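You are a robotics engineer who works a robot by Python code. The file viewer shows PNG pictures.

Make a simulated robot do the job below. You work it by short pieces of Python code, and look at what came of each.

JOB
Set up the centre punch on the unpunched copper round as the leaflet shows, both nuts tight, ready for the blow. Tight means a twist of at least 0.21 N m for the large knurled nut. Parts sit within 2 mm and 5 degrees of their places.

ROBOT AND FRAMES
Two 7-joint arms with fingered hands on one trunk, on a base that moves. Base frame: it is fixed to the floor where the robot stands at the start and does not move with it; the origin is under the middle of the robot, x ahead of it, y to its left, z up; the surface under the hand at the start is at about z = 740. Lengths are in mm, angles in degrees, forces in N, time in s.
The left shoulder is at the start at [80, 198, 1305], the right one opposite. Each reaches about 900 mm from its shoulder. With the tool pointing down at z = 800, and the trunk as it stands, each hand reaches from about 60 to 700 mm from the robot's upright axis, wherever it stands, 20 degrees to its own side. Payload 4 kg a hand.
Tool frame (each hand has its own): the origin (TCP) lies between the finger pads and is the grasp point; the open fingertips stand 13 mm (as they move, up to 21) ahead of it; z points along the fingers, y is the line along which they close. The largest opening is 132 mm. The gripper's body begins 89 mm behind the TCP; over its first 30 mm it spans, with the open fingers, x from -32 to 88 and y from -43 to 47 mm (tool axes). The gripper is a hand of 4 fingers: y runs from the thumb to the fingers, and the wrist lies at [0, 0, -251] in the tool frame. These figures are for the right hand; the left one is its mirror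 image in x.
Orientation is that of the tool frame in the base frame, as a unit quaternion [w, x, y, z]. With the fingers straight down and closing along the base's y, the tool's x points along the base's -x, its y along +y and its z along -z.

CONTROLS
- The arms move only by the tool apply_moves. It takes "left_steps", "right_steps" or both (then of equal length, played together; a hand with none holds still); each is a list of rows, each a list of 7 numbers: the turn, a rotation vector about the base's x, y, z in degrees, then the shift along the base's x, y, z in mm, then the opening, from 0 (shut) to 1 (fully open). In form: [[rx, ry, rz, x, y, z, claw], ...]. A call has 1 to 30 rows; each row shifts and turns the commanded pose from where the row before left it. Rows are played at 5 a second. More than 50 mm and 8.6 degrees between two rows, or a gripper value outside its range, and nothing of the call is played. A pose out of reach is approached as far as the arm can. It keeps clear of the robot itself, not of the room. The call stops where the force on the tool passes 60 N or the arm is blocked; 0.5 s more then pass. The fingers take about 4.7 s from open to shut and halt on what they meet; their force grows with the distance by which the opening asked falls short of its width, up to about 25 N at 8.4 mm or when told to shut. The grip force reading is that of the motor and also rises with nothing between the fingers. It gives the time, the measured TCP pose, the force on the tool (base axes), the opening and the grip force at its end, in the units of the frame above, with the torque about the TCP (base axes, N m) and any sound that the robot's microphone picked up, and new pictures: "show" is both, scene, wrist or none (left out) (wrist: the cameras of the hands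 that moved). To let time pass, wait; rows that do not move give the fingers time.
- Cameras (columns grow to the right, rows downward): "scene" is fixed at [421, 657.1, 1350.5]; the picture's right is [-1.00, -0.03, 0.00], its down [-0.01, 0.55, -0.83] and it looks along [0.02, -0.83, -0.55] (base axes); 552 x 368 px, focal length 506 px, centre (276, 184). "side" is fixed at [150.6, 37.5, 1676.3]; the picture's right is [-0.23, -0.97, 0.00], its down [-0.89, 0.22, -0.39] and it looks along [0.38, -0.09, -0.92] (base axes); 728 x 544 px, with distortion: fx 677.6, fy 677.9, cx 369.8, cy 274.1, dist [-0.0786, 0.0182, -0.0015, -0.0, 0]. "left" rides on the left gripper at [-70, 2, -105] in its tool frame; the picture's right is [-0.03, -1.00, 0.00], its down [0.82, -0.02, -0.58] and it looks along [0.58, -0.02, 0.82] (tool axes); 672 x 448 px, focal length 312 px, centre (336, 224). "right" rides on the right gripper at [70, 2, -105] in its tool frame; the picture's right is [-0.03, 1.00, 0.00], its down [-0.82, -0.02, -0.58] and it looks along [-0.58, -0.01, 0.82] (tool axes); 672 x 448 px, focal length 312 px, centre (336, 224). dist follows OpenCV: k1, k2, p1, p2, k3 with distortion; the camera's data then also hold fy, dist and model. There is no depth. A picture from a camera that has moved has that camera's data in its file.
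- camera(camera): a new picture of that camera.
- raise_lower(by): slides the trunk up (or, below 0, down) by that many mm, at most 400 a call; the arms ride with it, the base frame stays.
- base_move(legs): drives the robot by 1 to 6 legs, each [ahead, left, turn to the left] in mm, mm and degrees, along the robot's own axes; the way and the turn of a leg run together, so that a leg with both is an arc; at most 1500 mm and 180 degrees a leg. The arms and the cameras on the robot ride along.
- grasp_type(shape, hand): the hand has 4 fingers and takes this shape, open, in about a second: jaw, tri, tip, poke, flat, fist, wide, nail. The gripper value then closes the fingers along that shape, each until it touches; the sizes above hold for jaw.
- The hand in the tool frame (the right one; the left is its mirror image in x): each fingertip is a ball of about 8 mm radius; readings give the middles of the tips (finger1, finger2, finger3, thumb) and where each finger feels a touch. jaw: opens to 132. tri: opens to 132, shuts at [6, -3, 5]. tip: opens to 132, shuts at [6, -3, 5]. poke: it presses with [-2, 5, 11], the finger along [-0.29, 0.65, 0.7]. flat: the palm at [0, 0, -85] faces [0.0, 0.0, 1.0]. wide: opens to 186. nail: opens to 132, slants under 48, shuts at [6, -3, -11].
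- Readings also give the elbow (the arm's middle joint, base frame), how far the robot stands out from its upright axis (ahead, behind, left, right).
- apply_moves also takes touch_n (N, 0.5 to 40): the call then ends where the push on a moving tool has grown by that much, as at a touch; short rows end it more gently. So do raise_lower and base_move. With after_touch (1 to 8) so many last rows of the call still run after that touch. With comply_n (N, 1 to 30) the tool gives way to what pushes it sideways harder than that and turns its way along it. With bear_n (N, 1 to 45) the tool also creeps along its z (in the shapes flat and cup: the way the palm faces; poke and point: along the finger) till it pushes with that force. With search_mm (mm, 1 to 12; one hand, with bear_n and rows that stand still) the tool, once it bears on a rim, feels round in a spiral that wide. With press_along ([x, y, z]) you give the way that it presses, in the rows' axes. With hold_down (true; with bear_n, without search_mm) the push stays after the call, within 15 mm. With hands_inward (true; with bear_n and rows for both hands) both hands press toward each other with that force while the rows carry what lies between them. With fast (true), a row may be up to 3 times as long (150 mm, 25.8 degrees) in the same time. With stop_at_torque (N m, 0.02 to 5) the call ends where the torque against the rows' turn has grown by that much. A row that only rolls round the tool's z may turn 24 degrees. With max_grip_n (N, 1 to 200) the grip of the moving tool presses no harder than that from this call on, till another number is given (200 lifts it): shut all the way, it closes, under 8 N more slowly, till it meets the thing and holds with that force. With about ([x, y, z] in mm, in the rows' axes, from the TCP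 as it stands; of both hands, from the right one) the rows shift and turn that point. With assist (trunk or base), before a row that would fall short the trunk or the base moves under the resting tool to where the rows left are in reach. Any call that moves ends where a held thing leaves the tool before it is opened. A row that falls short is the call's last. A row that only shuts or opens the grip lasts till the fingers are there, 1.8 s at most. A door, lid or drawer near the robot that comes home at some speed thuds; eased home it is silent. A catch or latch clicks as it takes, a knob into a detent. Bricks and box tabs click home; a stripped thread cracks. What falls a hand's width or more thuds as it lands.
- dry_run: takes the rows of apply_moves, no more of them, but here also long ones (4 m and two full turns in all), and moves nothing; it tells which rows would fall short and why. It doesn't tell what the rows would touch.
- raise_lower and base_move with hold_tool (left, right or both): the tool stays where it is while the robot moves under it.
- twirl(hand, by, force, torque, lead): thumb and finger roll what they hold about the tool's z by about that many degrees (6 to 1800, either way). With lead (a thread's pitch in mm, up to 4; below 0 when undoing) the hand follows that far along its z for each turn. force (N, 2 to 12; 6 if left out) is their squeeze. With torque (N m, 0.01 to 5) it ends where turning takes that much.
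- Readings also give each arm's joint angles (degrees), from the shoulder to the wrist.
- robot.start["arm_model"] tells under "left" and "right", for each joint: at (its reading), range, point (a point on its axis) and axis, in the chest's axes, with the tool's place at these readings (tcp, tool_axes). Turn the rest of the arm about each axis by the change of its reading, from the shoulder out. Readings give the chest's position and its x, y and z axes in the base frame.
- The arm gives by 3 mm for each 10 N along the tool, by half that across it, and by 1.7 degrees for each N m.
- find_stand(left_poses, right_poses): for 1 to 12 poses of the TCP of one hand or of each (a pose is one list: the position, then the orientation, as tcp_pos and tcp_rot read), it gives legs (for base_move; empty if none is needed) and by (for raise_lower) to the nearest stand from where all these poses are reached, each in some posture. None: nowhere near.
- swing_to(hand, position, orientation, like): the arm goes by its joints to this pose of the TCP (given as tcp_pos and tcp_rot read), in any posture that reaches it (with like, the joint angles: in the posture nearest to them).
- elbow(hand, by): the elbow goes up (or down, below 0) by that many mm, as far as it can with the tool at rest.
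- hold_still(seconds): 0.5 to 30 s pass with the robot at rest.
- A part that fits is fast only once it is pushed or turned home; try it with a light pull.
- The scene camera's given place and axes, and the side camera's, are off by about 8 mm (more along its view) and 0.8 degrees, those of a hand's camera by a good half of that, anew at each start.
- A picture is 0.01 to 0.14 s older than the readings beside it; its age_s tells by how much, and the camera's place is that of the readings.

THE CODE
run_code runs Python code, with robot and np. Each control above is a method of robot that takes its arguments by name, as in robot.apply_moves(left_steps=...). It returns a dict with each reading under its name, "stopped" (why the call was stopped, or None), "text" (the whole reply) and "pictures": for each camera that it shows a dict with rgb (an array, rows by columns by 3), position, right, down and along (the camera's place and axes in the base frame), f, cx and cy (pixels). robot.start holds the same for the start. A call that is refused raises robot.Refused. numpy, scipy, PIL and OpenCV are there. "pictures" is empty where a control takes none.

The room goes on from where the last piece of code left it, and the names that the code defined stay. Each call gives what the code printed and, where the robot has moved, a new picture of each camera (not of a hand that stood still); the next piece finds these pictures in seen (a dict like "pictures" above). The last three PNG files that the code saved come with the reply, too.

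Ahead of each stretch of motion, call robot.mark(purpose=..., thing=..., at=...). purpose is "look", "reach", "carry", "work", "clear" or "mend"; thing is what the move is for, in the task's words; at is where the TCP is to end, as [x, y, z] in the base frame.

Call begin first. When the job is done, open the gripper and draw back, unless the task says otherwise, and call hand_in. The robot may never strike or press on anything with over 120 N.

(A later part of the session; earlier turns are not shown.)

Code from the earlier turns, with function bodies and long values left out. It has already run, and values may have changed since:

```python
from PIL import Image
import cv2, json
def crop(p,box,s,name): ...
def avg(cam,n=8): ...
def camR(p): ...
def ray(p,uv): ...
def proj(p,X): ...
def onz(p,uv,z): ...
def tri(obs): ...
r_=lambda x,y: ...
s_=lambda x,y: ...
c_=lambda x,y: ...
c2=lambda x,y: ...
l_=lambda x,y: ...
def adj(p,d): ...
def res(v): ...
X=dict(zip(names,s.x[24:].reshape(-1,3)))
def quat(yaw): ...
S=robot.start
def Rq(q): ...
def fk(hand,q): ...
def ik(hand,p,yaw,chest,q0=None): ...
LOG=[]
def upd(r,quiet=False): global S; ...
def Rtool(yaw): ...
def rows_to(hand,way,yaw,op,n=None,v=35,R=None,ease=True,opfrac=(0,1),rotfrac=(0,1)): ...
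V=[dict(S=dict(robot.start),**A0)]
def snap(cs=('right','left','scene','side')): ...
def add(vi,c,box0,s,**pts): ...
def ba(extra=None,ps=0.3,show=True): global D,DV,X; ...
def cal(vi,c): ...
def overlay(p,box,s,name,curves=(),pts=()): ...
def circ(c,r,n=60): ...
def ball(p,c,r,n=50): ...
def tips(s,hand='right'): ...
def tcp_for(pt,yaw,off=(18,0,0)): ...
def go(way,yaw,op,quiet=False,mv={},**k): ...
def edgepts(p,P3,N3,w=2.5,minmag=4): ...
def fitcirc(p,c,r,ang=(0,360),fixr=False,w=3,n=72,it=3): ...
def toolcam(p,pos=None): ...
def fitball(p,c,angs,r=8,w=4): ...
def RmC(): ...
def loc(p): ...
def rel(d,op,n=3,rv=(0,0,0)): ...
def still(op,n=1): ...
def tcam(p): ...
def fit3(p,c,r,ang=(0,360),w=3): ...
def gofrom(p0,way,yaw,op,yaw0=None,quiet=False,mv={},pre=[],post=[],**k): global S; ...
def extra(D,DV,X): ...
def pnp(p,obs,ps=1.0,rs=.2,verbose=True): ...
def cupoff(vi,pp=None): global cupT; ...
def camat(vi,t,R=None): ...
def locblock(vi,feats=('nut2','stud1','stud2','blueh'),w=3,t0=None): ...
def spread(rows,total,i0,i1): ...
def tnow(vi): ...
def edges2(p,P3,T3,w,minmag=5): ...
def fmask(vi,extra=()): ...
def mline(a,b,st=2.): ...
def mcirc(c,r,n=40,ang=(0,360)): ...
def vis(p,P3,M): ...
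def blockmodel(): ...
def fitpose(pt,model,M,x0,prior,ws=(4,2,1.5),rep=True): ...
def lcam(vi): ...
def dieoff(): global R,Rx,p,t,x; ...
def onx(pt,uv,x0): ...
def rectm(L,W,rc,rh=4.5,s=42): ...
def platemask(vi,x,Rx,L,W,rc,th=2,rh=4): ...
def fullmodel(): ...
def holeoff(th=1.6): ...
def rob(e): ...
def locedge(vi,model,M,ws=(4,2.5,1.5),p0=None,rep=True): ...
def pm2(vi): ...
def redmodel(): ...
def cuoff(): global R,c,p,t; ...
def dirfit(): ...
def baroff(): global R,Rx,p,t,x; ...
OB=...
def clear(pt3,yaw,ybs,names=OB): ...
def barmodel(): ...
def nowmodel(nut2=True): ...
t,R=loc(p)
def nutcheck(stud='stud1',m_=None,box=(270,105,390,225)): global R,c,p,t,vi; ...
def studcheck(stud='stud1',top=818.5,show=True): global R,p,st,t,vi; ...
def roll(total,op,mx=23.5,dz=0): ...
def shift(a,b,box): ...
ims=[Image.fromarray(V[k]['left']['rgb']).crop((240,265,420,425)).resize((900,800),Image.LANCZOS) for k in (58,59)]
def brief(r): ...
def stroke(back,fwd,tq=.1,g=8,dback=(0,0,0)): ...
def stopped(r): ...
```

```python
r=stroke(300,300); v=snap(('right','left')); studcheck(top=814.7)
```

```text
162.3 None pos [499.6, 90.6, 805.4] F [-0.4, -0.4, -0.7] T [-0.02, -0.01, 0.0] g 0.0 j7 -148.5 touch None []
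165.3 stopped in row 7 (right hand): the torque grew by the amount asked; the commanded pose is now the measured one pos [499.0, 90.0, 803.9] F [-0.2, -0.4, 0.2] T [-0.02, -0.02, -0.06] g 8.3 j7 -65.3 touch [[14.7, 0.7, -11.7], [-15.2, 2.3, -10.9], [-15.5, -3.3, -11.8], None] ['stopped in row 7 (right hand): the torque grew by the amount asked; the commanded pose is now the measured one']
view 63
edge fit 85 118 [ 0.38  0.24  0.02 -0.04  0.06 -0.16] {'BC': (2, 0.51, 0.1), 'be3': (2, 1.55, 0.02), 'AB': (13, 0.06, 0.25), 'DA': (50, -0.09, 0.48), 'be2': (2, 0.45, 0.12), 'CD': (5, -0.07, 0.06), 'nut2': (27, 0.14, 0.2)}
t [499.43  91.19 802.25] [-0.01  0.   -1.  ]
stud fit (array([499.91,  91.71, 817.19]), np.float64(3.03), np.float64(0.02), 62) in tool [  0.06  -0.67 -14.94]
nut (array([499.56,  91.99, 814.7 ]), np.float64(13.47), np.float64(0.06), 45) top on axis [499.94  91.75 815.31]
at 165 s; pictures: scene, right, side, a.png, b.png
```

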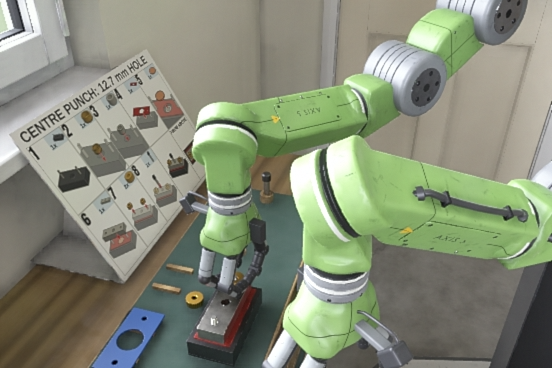

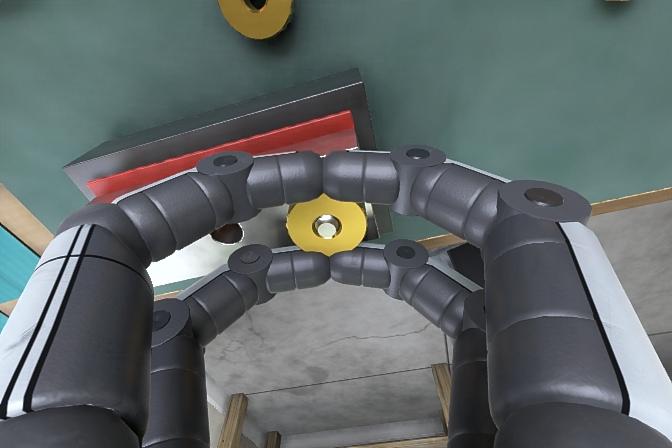

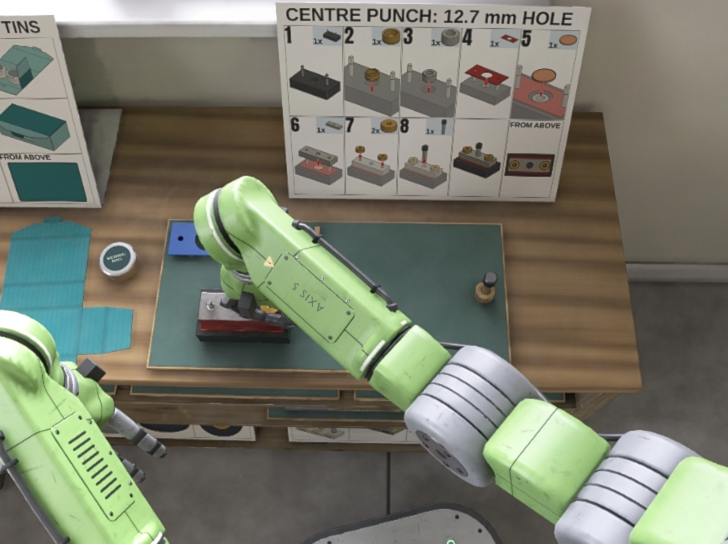

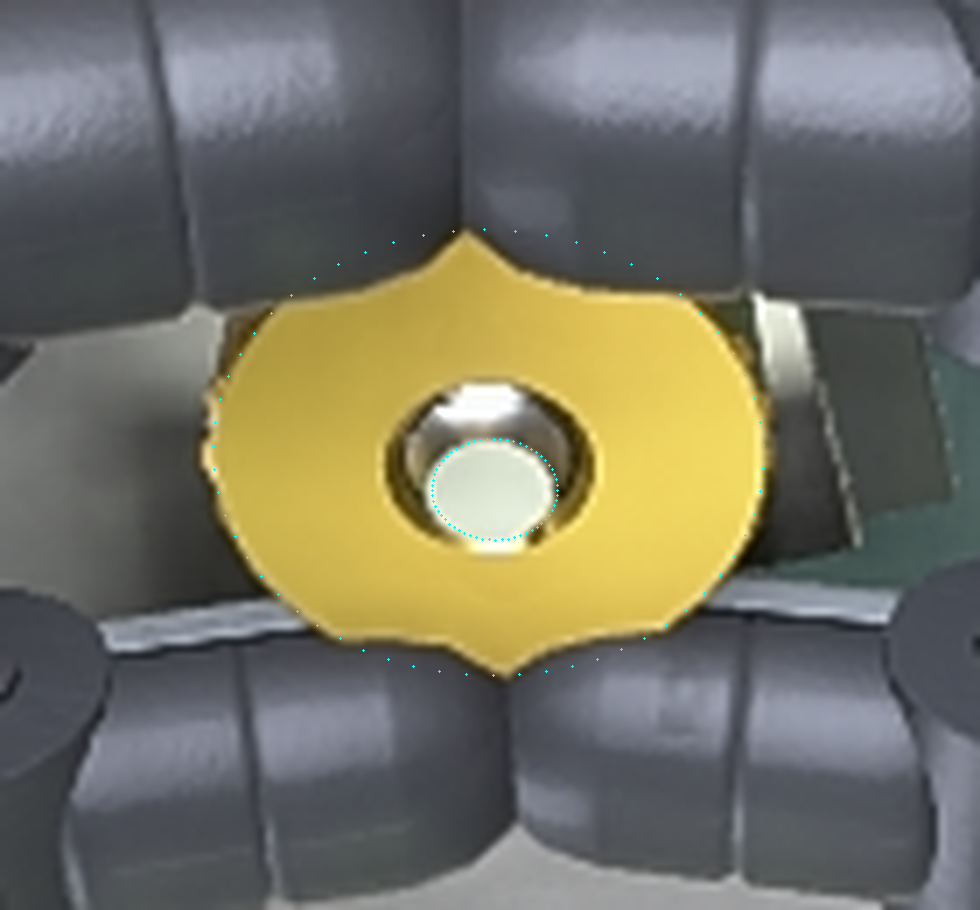

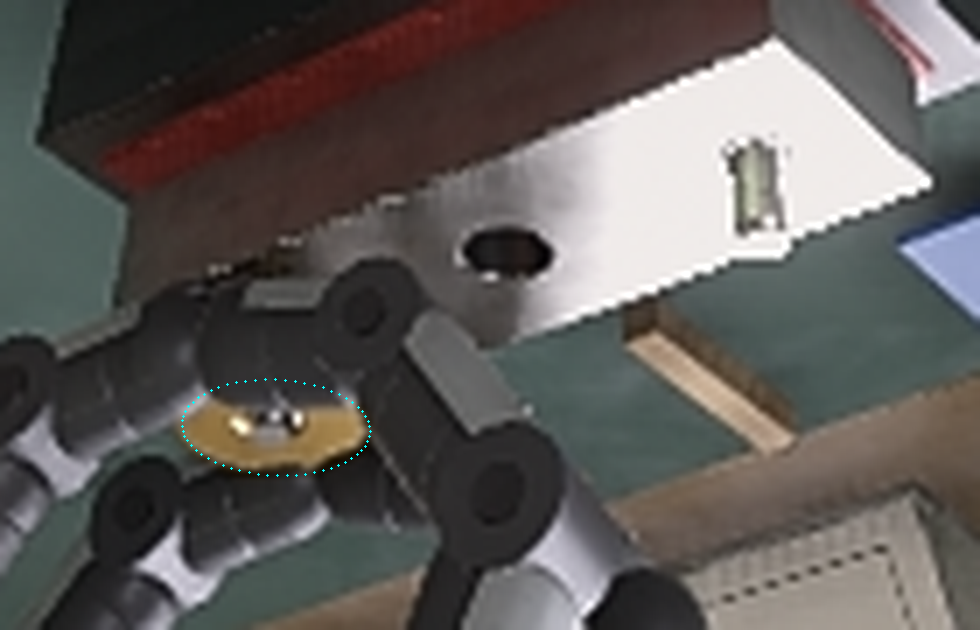

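```python
r=upd(robot.apply_moves(right_steps=still(0,1)+[[0,0,-3,0,0,0,0]]*15,max_grip_n=25,stop_at_torque=.34)); v=snap(('right','left')); studcheck(top=815.2)
print([robot.camera(camera='left').get('right_torque') for _ in range(6)])
```

```text
clock: 168.3
right_tcp_pos: [497.3, 90.1, 803.7]
right_tcp_rot: [0.0, 0.918, -0.397, -0.002]
right_ft_force: [0.9, -2.0, 0.3]
right_torque: [-0.02, -0.02, 0.17]
right_gripper_width: 0.0
right_grasp_force: 25.0
right_shape: nail
right_fingertips: [[18.0, 0.8, -10.4], [-18.0, 4.9, -10.1], [-18.9, -4.0, -11.8], [19.3, -6.2, -9.9]]
right_joint angles: [-34.5, 18.6, 27.8, 47.9, 141.7, 115.8, -47.2]
right joints allow a turn about the tool's z of: [220.0, -130.0]
stopped in row 9 (right hand): the torque grew by the amount asked; the commanded pose is now the measured one
view 64
edge fit 68 118 [-1.62 -0.97  0.08  0.06 -0.01 -0.15] {'BC': (2, -0.61, 0.15), 'AB': (16, 0.01, 0.27), 'DA': (9, -1.23, 0.23), 'be4': (1, 1.64, 0.0), 'be2': (1, 1.07, 0.0), 'bc': (20, -0.08, 0.5), 'CD': (4, 1.14, 0.99), 'nut2': (45, 0.15, 0.52)}
t [499.06  91.42 803.2 ] [-0.  0. -1.]
stud fit (array([499.82,  91.64, 817.19]), np.float64(3.02), np.float64(0.04), 63) in tool [  0.32  -0.67 -13.99]
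nut (array([499.8 ,  91.69, 815.2 ]), np.float64(13.32), np.float64(0.07), 49) top on axis [499.83  91.65 815.27]
[None, None, None, None, None, None]
at 168 s; pictures: scene, right, side, a.png, b.png
```

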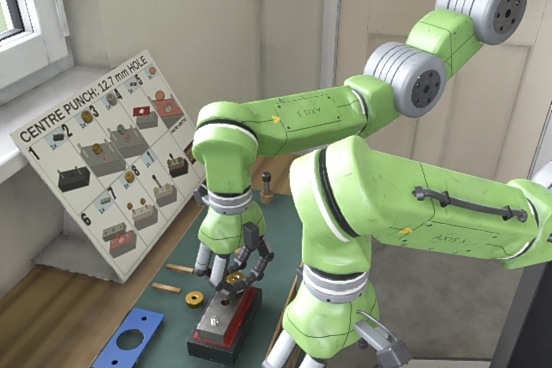

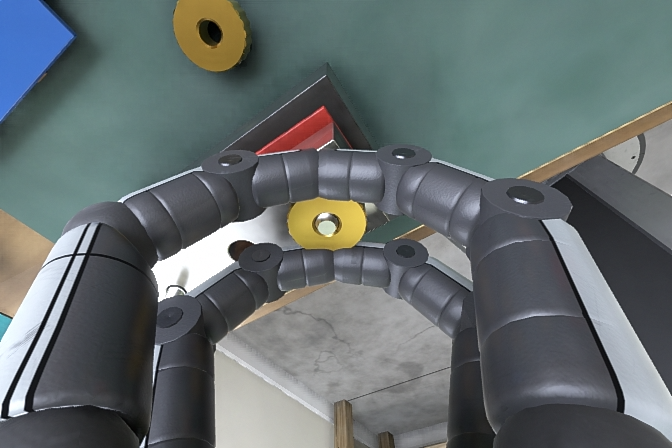

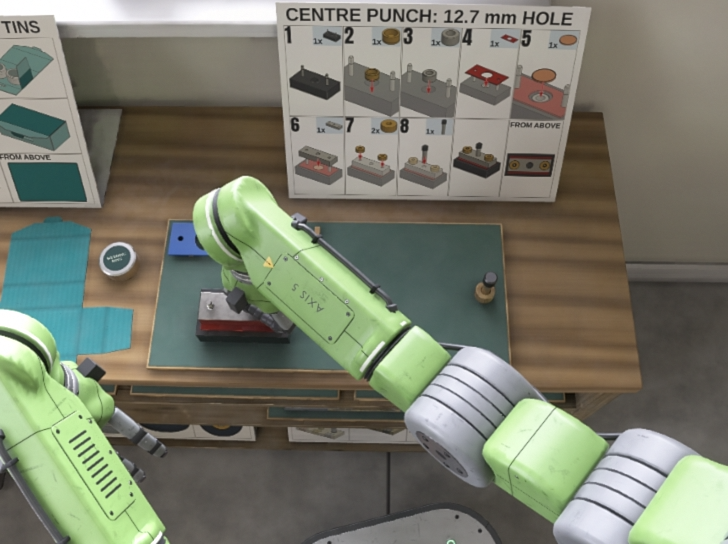

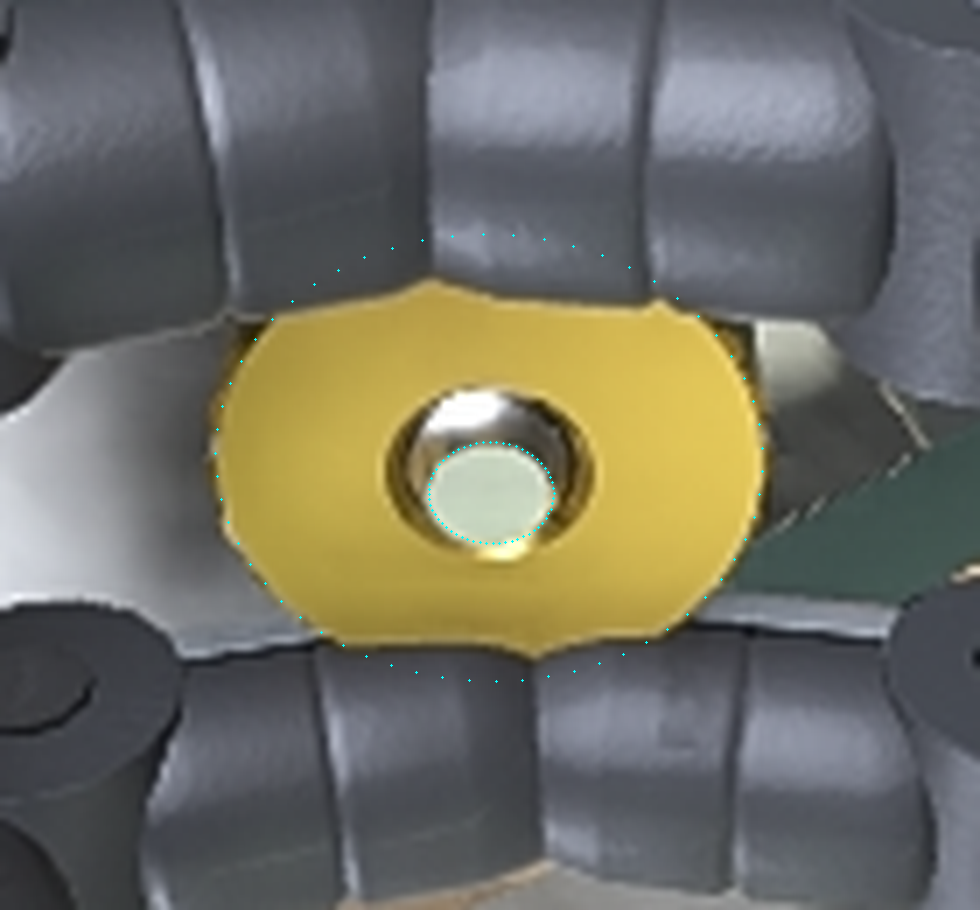

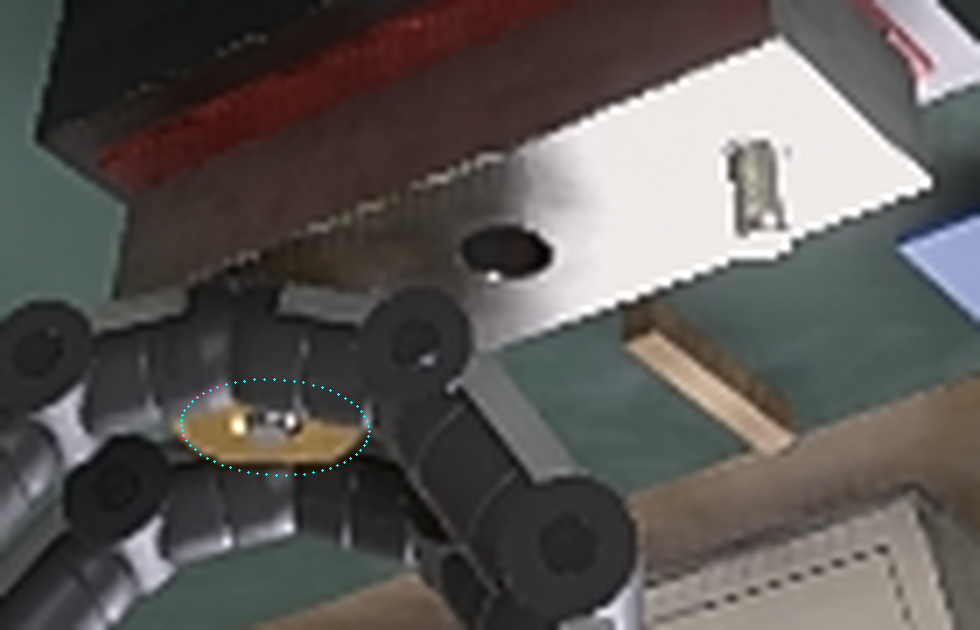

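```python
r=upd(robot.apply_moves(right_steps=[[0,0,-1.5,0,0,0,0],[0,0,-1.5,0,0,0,0],[0,0,-1,0,0,0,0]],stop_at_torque=.3)); v=snap(('right','left')); studcheck(top=815.2)
for nm,box in dict(near=(345,275,405,350),far=(252,315,290,360),blue=(380,345,450,400)).items(): print('  ',nm,shift(V[57]['left']['rgb'],V[-1]['left']['rgb'],box))
```

```text
clock: 169.3
right_tcp_pos: [497.4, 90.3, 803.6]
right_tcp_rot: [0.001, 0.904, -0.428, -0.003]
right_ft_force: [1.1, -3.2, 0.4]
right_torque: [0.0, 0.0, 0.25]
right_gripper_width: 0.0
right_grasp_force: 24.9
right_shape: nail
right_fingertips: [[18.0, 0.8, -10.4], [-17.7, 6.1, -10.1], [-18.9, -4.0, -11.8], [19.3, -6.2, -9.9]]
right_joint angles: [-34.5, 19.0, 27.3, 47.9, 141.6, 115.9, -43.4]
right joints allow a turn about the tool's z of: [210.0, -130.0]
view 65
edge fit 76 128 [ 0.29  0.39  0.89 -0.01  0.05 -0.12] {'BC': (1, 0.09, 0.0), 'AB': (17, -0.03, 0.49), 'DA': (14, -1.2, 0.19), 'bc': (24, -0.39, 0.54), 'CD': (1, 0.94, 0.0), 'nut2': (54, 0.22, 0.48)}
t [499.18  91.54 803.38] [-0.01 -0.   -1.  ]
stud fit (array([499.76,  91.69, 817.19]), np.float64(2.98), np.float64(0.04), 66) in tool [  0.21  -0.47 -13.81]
nut (array([499.73,  91.71, 815.2 ]), np.float64(13.4), np.float64(0.12), 54) top on axis [499.75  91.69 815.24]
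   near (0.989, array([ 0.54, -0.14]))
   far (0.986, array([-0.07, -0.72]))
   blue (0.992, array([0.11, 0.01]))
at 169 s; pictures: scene, right, side, a.png, b.png
```

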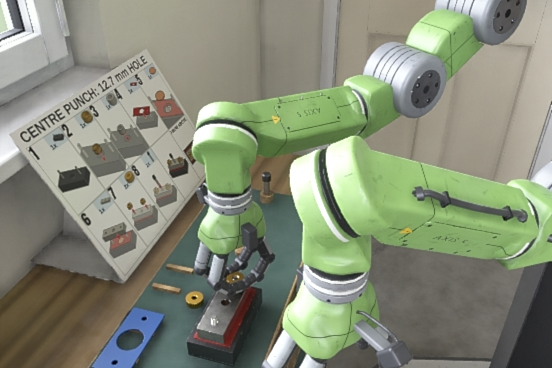

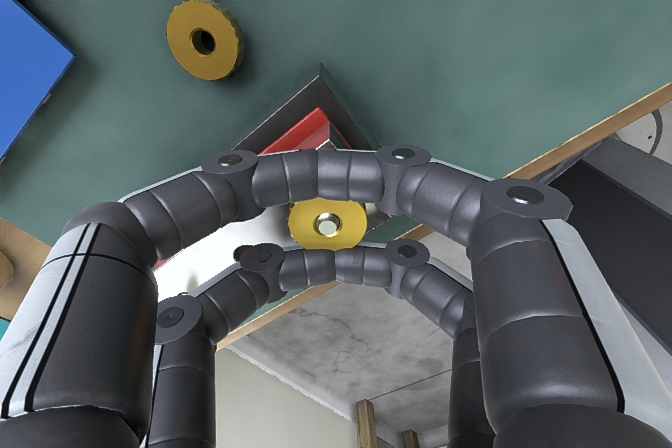

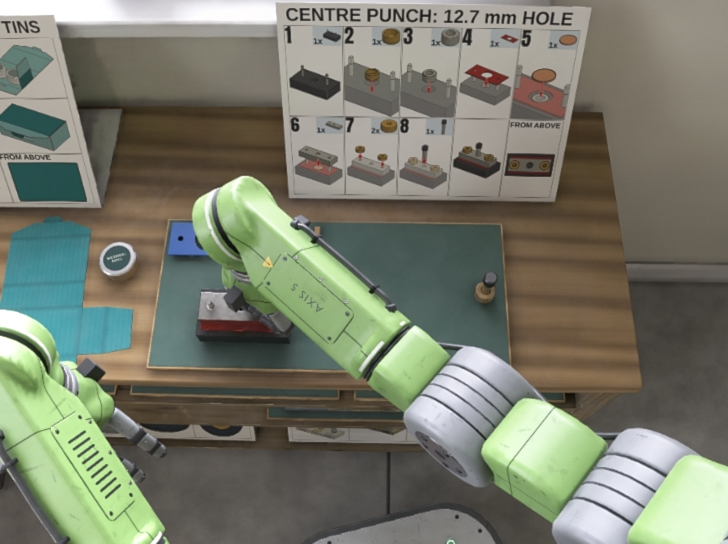

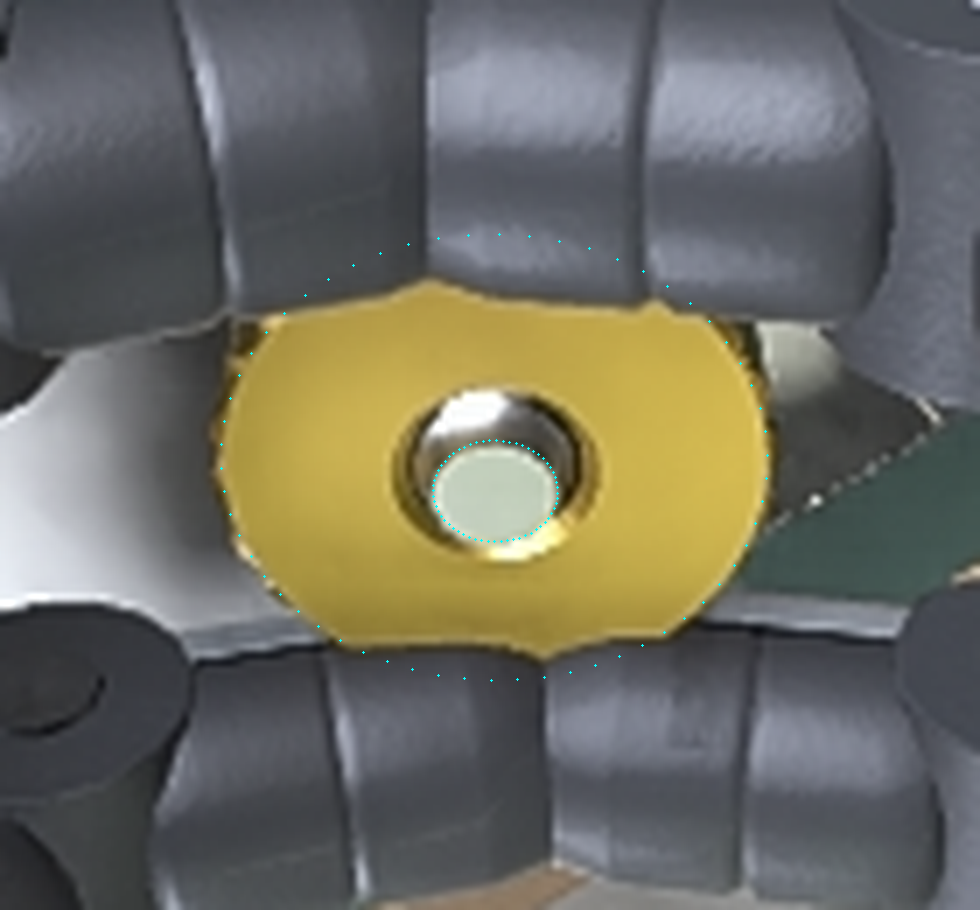

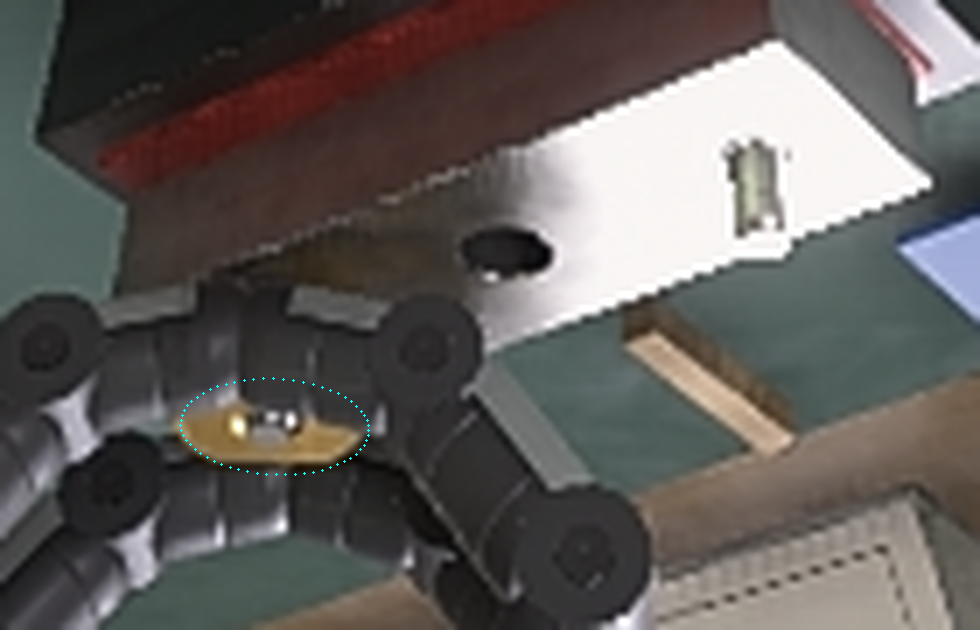

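```python
r=upd(robot.apply_moves(right_steps=[[0,0,-2,0,0,0,0],[0,0,-3,0,0,0,0],[0,0,-2,0,0,0,0]],stop_at_torque=.25)); v=snap(('right','left')); studcheck(top=815.2)
for nm,box in dict(near=(345,275,405,350),blue=(380,345,450,400)).items(): print('  ',nm,shift(V[57]['left']['rgb'],V[-1]['left']['rgb'],box))
ims=[Image.fromarray(V[k]['right']['rgb']).crop((280,190,375,260)).resize((665,490),Image.LANCZOS) for k in (-3,-2,-1)]
Image.fromarray(np.hstack([np.array(i) for i in ims])).save('a.png')
```

```text
clock: 170.2
right_tcp_pos: [497.6, 90.5, 803.5]
right_tcp_rot: [0.001, 0.877, -0.481, -0.002]
right_ft_force: [0.7, 0.3, 0.1]
right_torque: [0.02, 0.01, 0.41]
right_gripper_width: 0.0
right_grasp_force: 24.5
right_shape: nail
right_fingertips: [[18.0, 0.8, -10.4], [-17.7, 6.1, -10.1], [-18.9, -4.0, -11.8], [19.3, -6.2, -9.9]]
right_joint angles: [-34.5, 19.0, 26.8, 48.8, 141.4, 116.0, -36.6]
right joints allow a turn about the tool's z of: [210.0, -140.0]
view 66
edge fit 64 124 [ 0.42 -1.02 -0.74  0.02 -0.02 -0.01] {'AB': (18, -0.25, 0.6), 'DA': (9, -1.18, 0.12), 'bh': (7, -0.61, 0.38), 'bc': (1, 0.44, 0.0), 'nut2': (60, 0.0, 0.59)}
t [499.34  91.69 803.63] [-0.  0. -1.]
stud fit (array([499.64,  91.83, 817.19]), np.float64(3.0), np.float64(0.05), 68) in tool [  0.02  -0.31 -13.55]
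nut (array([499.57,  91.91, 815.2 ]), np.float64(13.41), np.float64(0.1), 53) top on axis [499.62  91.82 815.35]
   near (0.989, array([ 0.63, -0.  ]))
   blue (0.991, array([0.16, 0.07]))
at 170 s; pictures: scene, right, side, b.png, a.png
```

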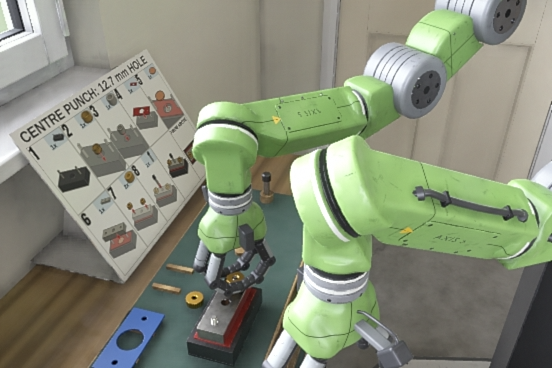

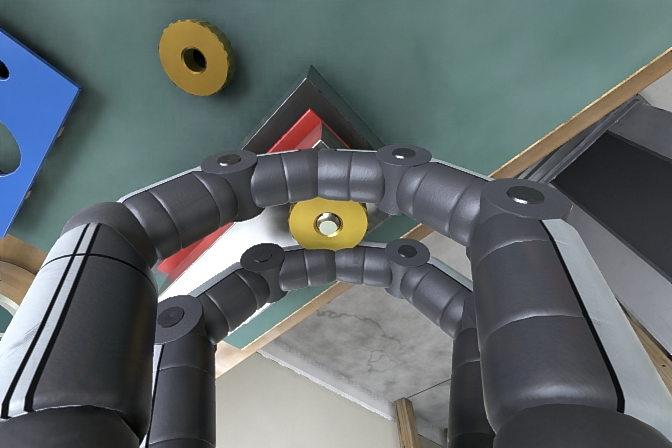

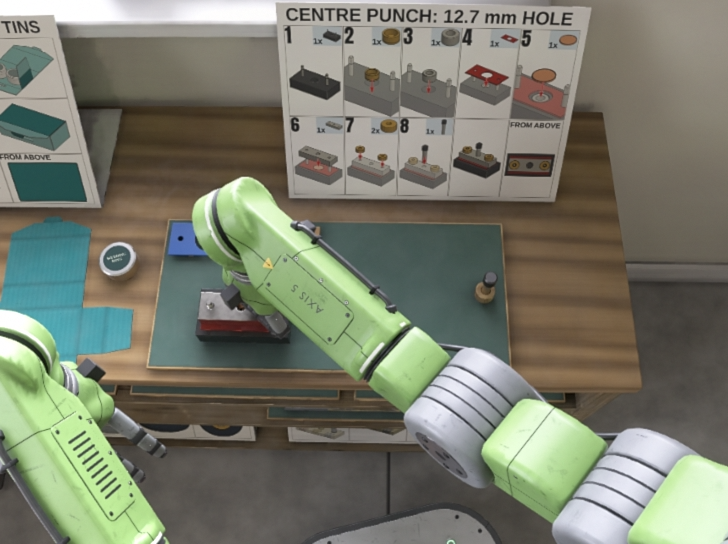

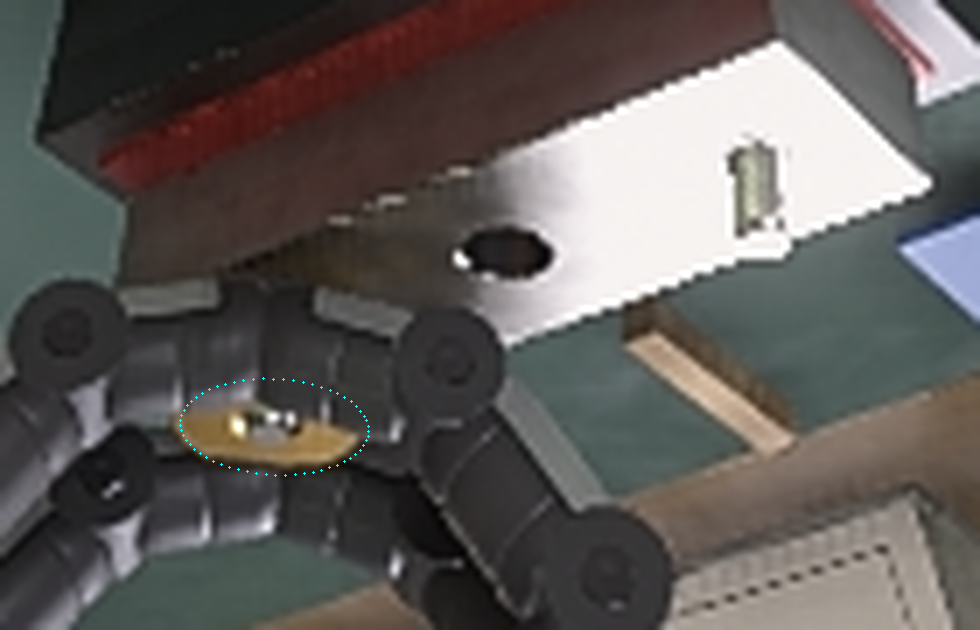

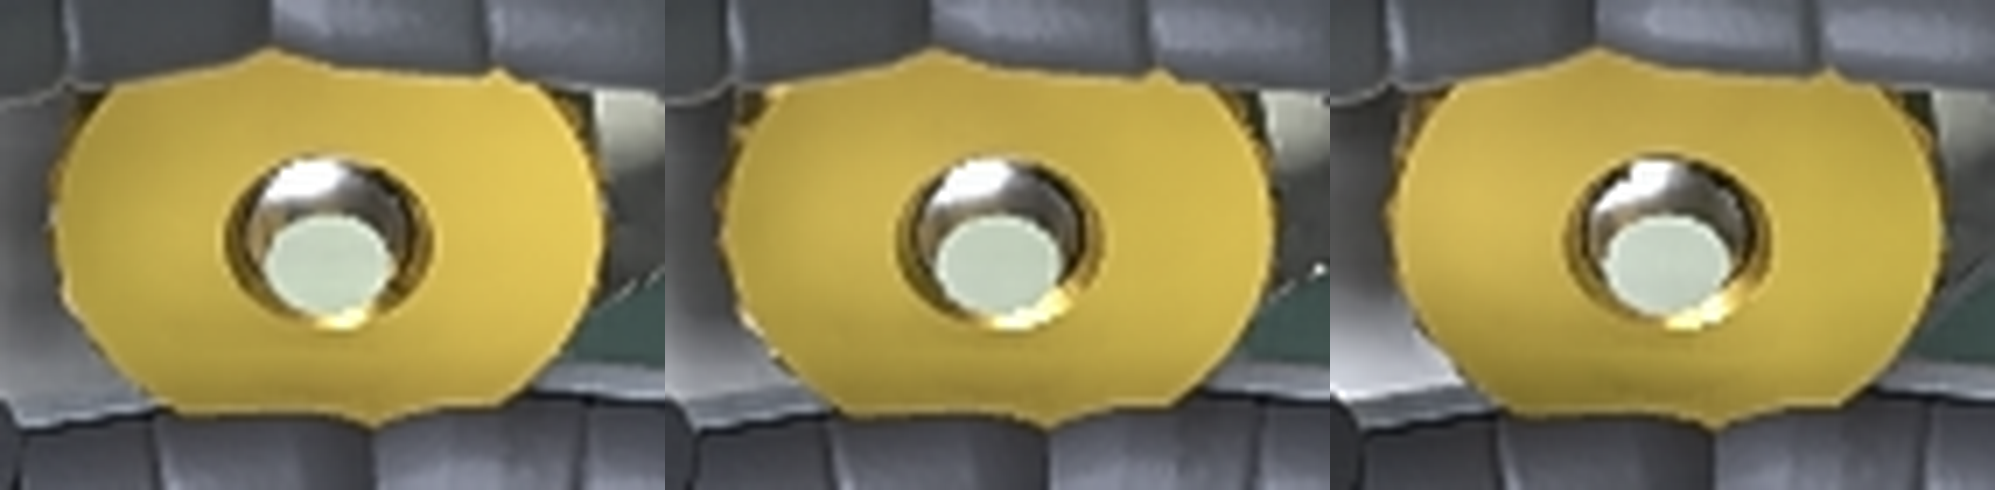

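```python
print({k:(v[0].round(1),np.round(v[1].as_euler('zyx',degrees=True),1),v[2]) for k,v in OB.items()})
def clearc(tcp,yaw,ybs): return clear(np.array(tcp)+Rtool(yaw).apply([18.3,0,-10.5]),yaw,ybs)
for yaw in range(70,260,6):
    print(yaw,clearc([*X['nut2'][:2],749.3],yaw,[(1,17),(-1,17),(1,12),(-1,12),(1,6),(-1,6)]))
print(Rtool(0).as_matrix().round(2))
```

```text
{'block': (array([510.6, 132. , 765. ]), array([75.4,  0. , -0. ]), array([65. , 35. , 15.5])), 'bar': (array([510.6, 132. , 793. ]), array([75.4,  0. , -0. ]), array([58., 20., 10.])), 'st1': (array([606.2,   8.6, 753.8]), array([-14.6,   0. ,  -0. ]), array([25. ,  4. ,  3.5])), 'st2': (array([619.3,  57.3, 753.8]), array([-14.6,   0. ,  -0. ]), array([25. ,  4. ,  3.5])), 'stand': (array([506.2, -42.2, 753.7]), array([ 0.,  0., -0.]), array([9. , 9. , 3.5]))}
70 {'block': -9.5, 'bar': -9.5, 'st1': 29.4, 'st2': 0.3, 'stand': 100.7}
76 {'block': -9.5, 'bar': -9.5, 'st1': 32.5, 'st2': -1.6, 'stand': 98.9}
82 {'block': -9.5, 'bar': -9.5, 'st1': 35.0, 'st2': -2.5, 'stand': 95.6}
88 {'block': -9.5, 'bar': -9.5, 'st1': 36.9, 'st2': -2.9, 'stand': 91.4}
94 {'block': -9.5, 'bar': -9.5, 'st1': 38.4, 'st2': -3.1, 'stand': 87.4}
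100 {'block': -9.5, 'bar': -9.5, 'st1': 39.1, 'st2': -3.5, 'stand': 83.5}
106 {'block': -9.5, 'bar': -9.5, 'st1': 39.1, 'st2': -2.5, 'stand': 79.6}
112 {'block': -9.5, 'bar': -9.5, 'st1': 38.3, 'st2': -1.2, 'stand': 75.9}
118 {'block': -9.5, 'bar': -9.5, 'st1': 36.8, 'st2': 0.2, 'stand': 72.5}
124 {'block': -9.5, 'bar': -7.6, 'st1': 34.9, 'st2': 2.1, 'stand': 69.6}
130 {'block': -9.5, 'bar': -2.4, 'st1': 32.3, 'st2': 3.2, 'stand': 67.4}
136 {'block': -9.5, 'bar': 2.5, 'st1': 29.3, 'st2': 4.4, 'stand': 66.4}
142 {'block': -9.1, 'bar': 7.5, 'st1': 25.8, 'st2': 4.9, 'stand': 66.4}
148 {'block': -5.1, 'bar': 11.8, 'st1': 22.2, 'st2': 5.9, 'stand': 67.7}
154 {'block': -1.0, 'bar': 16.4, 'st1': 19.0, 'st2': 5.9, 'stand': 69.9}
160 {'block': 3.0, 'bar': 20.4, 'st1': 16.5, 'st2': 5.0, 'stand': 68.5}
166 {'block': 5.4, 'bar': 20.3, 'st1': 15.2, 'st2': 4.2, 'stand': 66.8}
172 {'block': 0.6, 'bar': 14.1, 'st1': 15.1, 'st2': 2.6, 'stand': 66.3}
178 {'block': -4.0, 'bar': 8.3, 'st1': 16.3, 'st2': 0.8, 'stand': 66.8}
184 {'block': -8.3, 'bar': 2.7, 'st1': 18.6, 'st2': -0.9, 'stand': 68.5}
190 {'block': -9.5, 'bar': -2.4, 'st1': 21.3, 'st2': -2.1, 'stand': 71.1}
196 {'block': -9.5, 'bar': -7.1, 'st1': 21.5, 'st2': -2.9, 'stand': 74.3}
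202 {'block': -9.5, 'bar': -9.5, 'st1': 18.4, 'st2': -3.4, 'stand': 77.9}
208 {'block': -9.5, 'bar': -9.5, 'st1': 16.2, 'st2': -3.0, 'stand': 81.8}
214 {'block': -9.5, 'bar': -9.5, 'st1': 15.1, 'st2': -1.8, 'stand': 85.7}
220 {'block': -9.5, 'bar': -9.5, 'st1': 15.2, 'st2': -0.2, 'stand': 89.6}
226 {'block': -9.5, 'bar': -9.5, 'st1': 16.7, 'st2': 1.9, 'stand': 93.8}
232 {'block': -9.5, 'bar': -9.5, 'st1': 19.2, 'st2': 4.5, 'stand': 97.5}
238 {'block': -9.5, 'bar': -9.5, 'st1': 22.2, 'st2': 5.9, 'stand': 100.0}
244 {'block': -9.5, 'bar': -9.5, 'st1': 25.6, 'st2': 3.0, 'stand': 101.1}
250 {'block': -9.5, 'bar': -9.5, 'st1': 29.4, 'st2': 0.3, 'stand': 100.7}
256 {'block': -9.5, 'bar': -9.5, 'st1': 32.5, 'st2': -1.6, 'stand': 98.9}
[[-1.  0.  0.]
 [ 0.  1.  0.]
 [ 0.  0. -1.]]
at 170 s; pictures: none, as the robot has not moved
```

```python
YN2=165.4
robot.mark(purpose='clear',thing='first knurled nut',at=[499.5,91.7,828.])
brief(upd(robot.apply_moves(right_steps=still(19,1)),1))
tgt=np.array([*X['nut2'][:2],768.])
robot.mark(purpose='reach',thing='second knurled nut',at=[float(tgt[0]),float(tgt[1]),749.5])
S['right_tcp_pos']=list(t)
rows=rows_to('right',[[t[0],t[1],832],[tgt[0],tgt[1],830],tgt],YN2,19,n=16); rows=spread(rows,YN2-122.4,4,12)
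print(np.round(rows,1))
r=upd(robot.apply_moves(right_steps=rows)); v=snap(('right','left'))
```

```text
171.5 None pos [497.3, 90.6, 803.2] F [-0.3, 0.0, -0.4] T [-0.04, 0.01, -0.02] g 0.1 j7 -35.9 touch None []
[[  0.    0.    0.    0.    0.    1.6   0.1]
 [  0.    0.    0.    0.    0.    4.6   0.1]
 [  0.    0.    0.    0.    0.    7.1   0.1]
 [  0.    0.    0.    1.5  -0.2   8.9   0.1]
 [  0.    0.    2.4   8.7  -1.1   5.8   0.1]
 [  0.    0.    4.8  12.1  -1.6  -0.3   0.1]
 [  0.    0.    7.2  12.9  -1.7  -0.4   0.1]
 [  0.    0.    7.2  13.2  -1.7  -0.9   0.1]
 [  0.    0.    7.2  11.6  -1.5  -6.2   0.1]
 [  0.    0.    7.2   7.3  -1.  -10.6   0.1]
 [  0.    0.    4.8   1.8  -0.2 -11.9   0.1]
 [  0.    0.    2.4   0.    0.  -10.9   0.1]
 [  0.    0.    0.    0.    0.   -9.2   0.1]
 [  0.    0.    0.    0.    0.   -7.1   0.1]
 [  0.    0.    0.    0.    0.   -4.6   0.1]
 [  0.    0.    0.    0.    0.   -1.6   0.1]]
clock: 175.1
right_tcp_pos: [568.6, 82.0, 769.3]
right_tcp_rot: [0.0, 0.991, -0.132, -0.004]
right_ft_force: [0.6, 0.6, -0.5]
right_torque: [0.0, 0.02, -0.01]
right_gripper_width: 19.6
right_grasp_force: 0.0
right_shape: nail
right_fingertips: [[17.8, 17.7, -10.4], [-18.6, 18.4, -11.5], [-17.5, -18.1, -11.0], [19.7, -17.4, -9.6]]
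right_joint angles: [-29.7, 44.5, 6.9, 25.9, 152.5, 92.8, -72.8]
right joints allow a turn about the tool's z of: [240.0, -100.0]
view 67
at 175 s; pictures: scene, right, side
```

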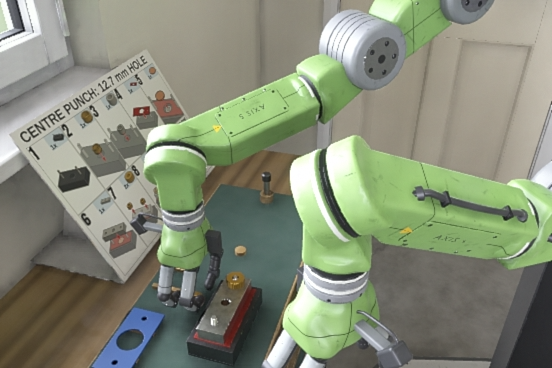

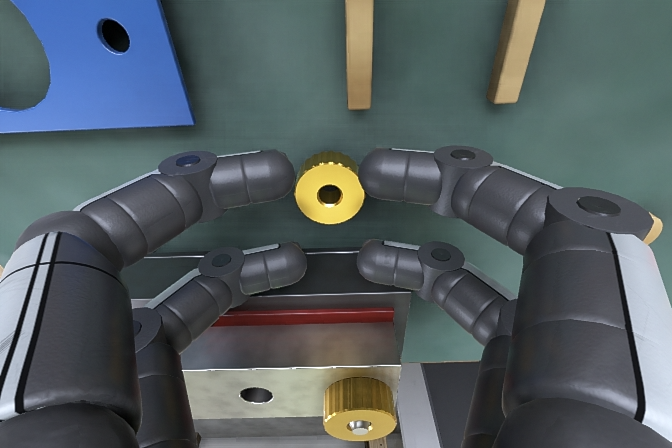

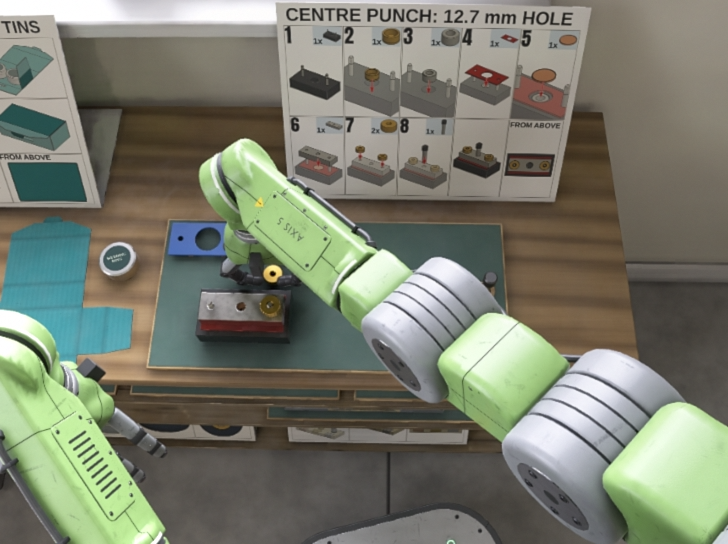

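```python
vi=67
m=nowmodel()
p=locedge(vi,m,fmask(vi)); t,R=loc(p); print(t,R.apply([0,0,1]))
n2=fitcirc(p,X['nut2'],13.4,w=2.5); print(n2,'in tool',R.inv().apply(n2[0]-t), 'hole',fitcirc(p,n2[0],5,w=1.2))
print(fitcirc(p,X['stud1'],3,w=2))
overlay(p,(220,340,420,448),5,'a.png',[circ(X['stud1'],3),circ([*X['stud1'][:2],803.1],14),circ([*X['stud1'][:2],815.25],13.4)]+[v[0] for v in barmodel().values()])
overlay(p,(200,90,460,300),4,'b.png',[circ(X['nut2'],13.4),circ(X['nut2']-[0,0,12],14)]+[v[0] for v in m.values()])
crop(V[vi]['left'],(250,280,410,420),6,'c.png')
```

```text
edge fit 216 364 [ 0.23 -0.09  0.25  0.24 -0.04 -0.1 ] {'s1': (30, -0.1, 0.45), 'BC': (9, 0.36, 1.0), 'be3': (14, 0.38, 0.75), 'AB': (24, 0.55, 0.47), 'DA': (19, -0.16, 0.44), 'be4': (39, -0.2, 0.4), 'be2': (33, -0.3, 0.31), 'bh': (20, 0.21, 0.42), 'bc': (60, 0.41, 0.36), 'nut2': (39, 0.35, 0.5)}
[568.29  82.55 768.31] [-0.01 -0.   -1.  ]
(array([568.64,  82.4 , 761.08]), np.float64(13.46), np.float64(0.03), 65) in tool [0.41 0.04 7.23] hole (array([568.59,  82.41, 761.08]), np.float64(5.08), np.float64(0.03), 71)
(array([499.98,  91.57, 817.19]), np.float64(2.99), np.float64(0.05), 69)
at 175 s; pictures: a.png, b.png, c.png
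```

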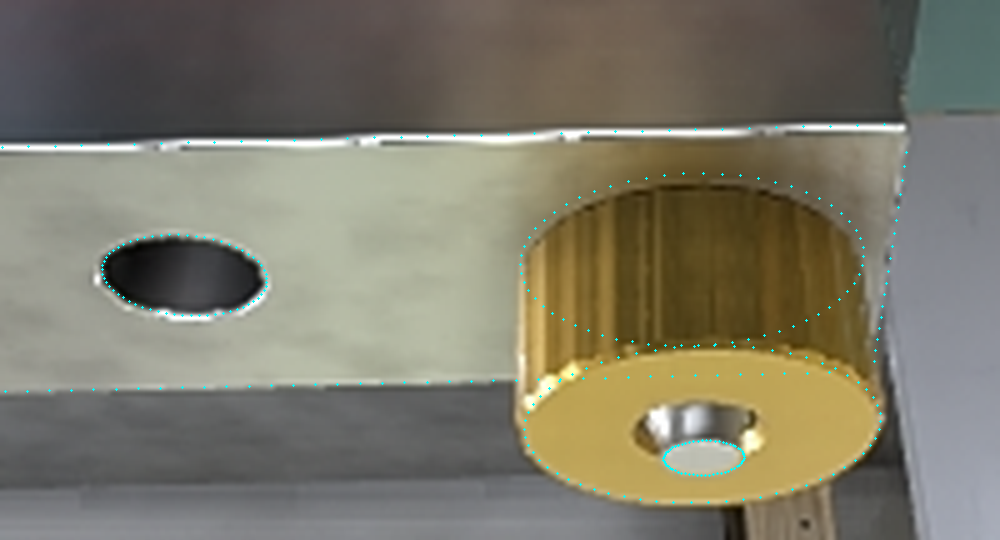

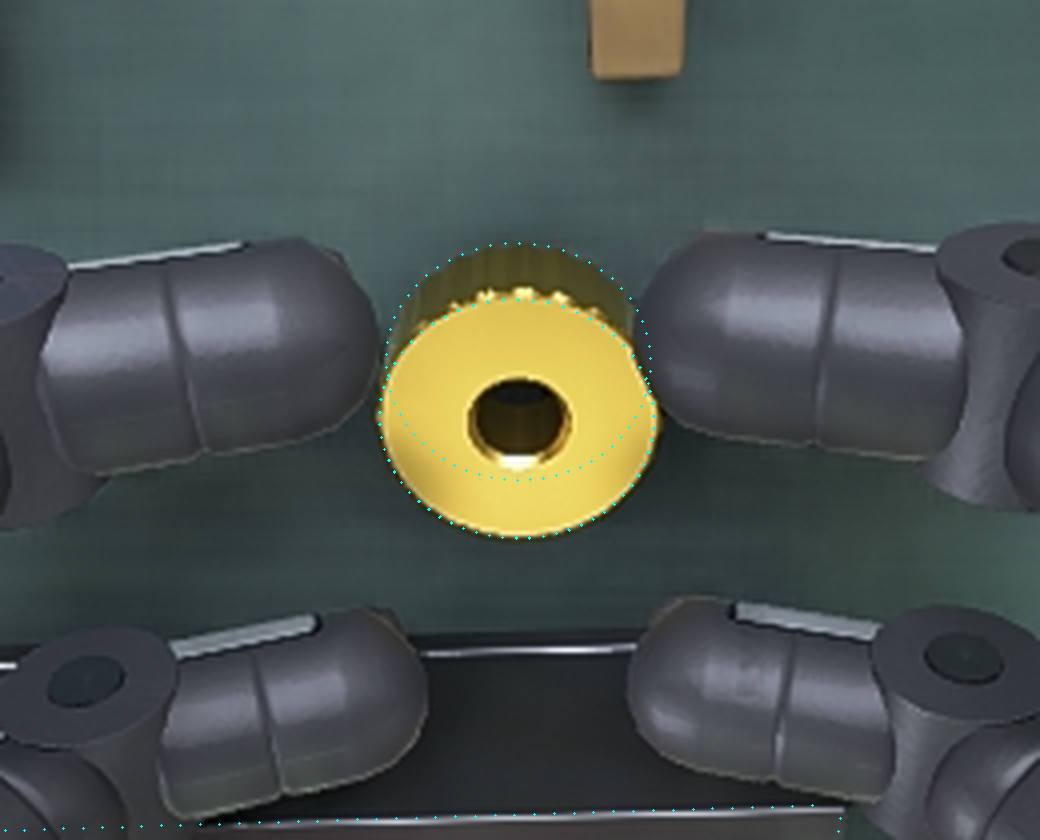

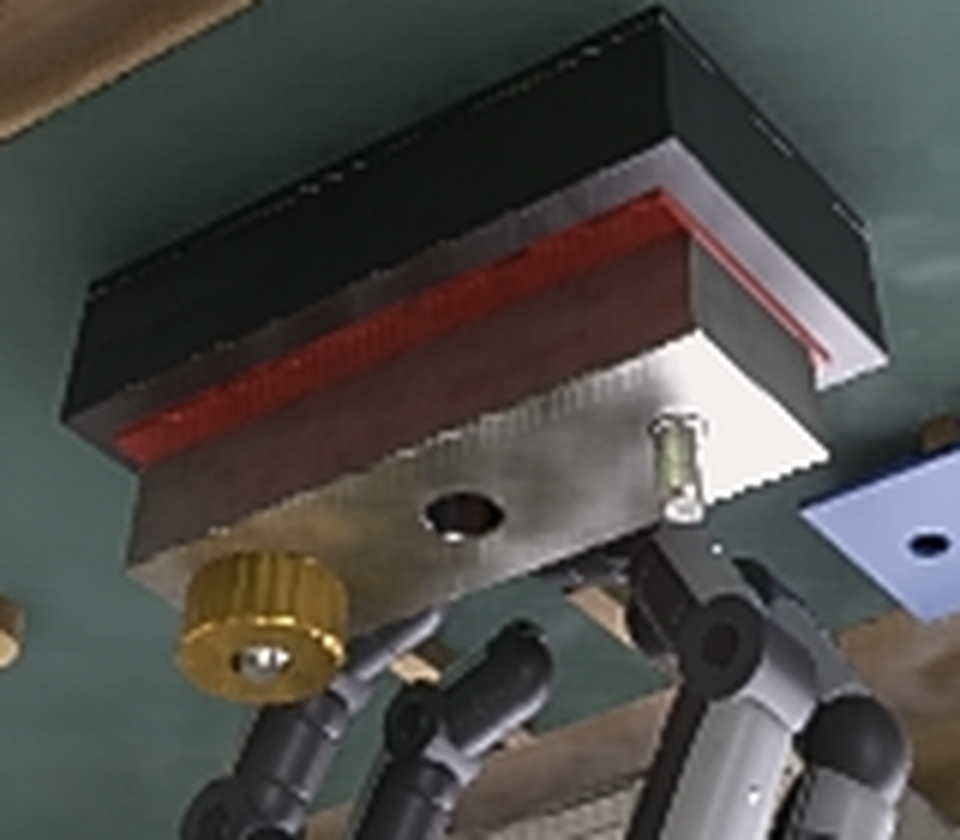

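```python
r=upd(robot.apply_moves(right_steps=rel([.3,-.1,-20.0],19,7),touch_n=2.5),1); brief(r); v=snap(('right',)); vi=len(V)-1
p=locedge(vi,m,fmask(vi)); t,R=loc(p); print(t,R.apply([0,0,1]))
n2=fitcirc(p,X['nut2'],13.4,w=2.5); c=R.inv().apply(n2[0]-t); print(n2,'in tool',c)
if abs(c[0])<1.5 and abs(c[1])<1.5 and c[2]<-12:
    r=upd(robot.apply_moves(right_steps=still(0,1),max_grip_n=10)); v=snap(('right',)); vi=len(V)-1
    pt=tcam(V[vi]['right']); print(fitcirc(pt,c,13.4,w=2.5),fitcirc(pt,c,5,w=2))
crop(V[vi]['right'],(250,150,410,300),6,'a.png')
```

```text
177.4 None pos [567.3, 81.9, 750.7] F [-0.1, -0.4, -0.3] T [-0.01, -0.01, 0.01] g 0.1 j7 -69.5 touch None []
view 68
edge fit 187 266 [ 0.16 -1.13  0.23  0.04 -0.09 -0.06] {'BC': (48, -0.07, 0.44), 'be3': (7, 0.83, 0.16), 'AB': (27, -0.05, 0.41), 'DA': (28, -0.43, 0.42), 'be4': (32, -0.06, 0.42), 'bh': (19, 0.13, 0.46), 'bc': (22, 0.88, 0.37), 'nut2': (57, 0.21, 0.36)}
[567.79  83.13 749.47] [-0.  0. -1.]
(array([568.61,  82.59, 761.08]), np.float64(13.44), np.float64(0.03), 68) in tool [  0.88   0.31 -11.61]
at 177 s; pictures: scene, right, side, a.png
```

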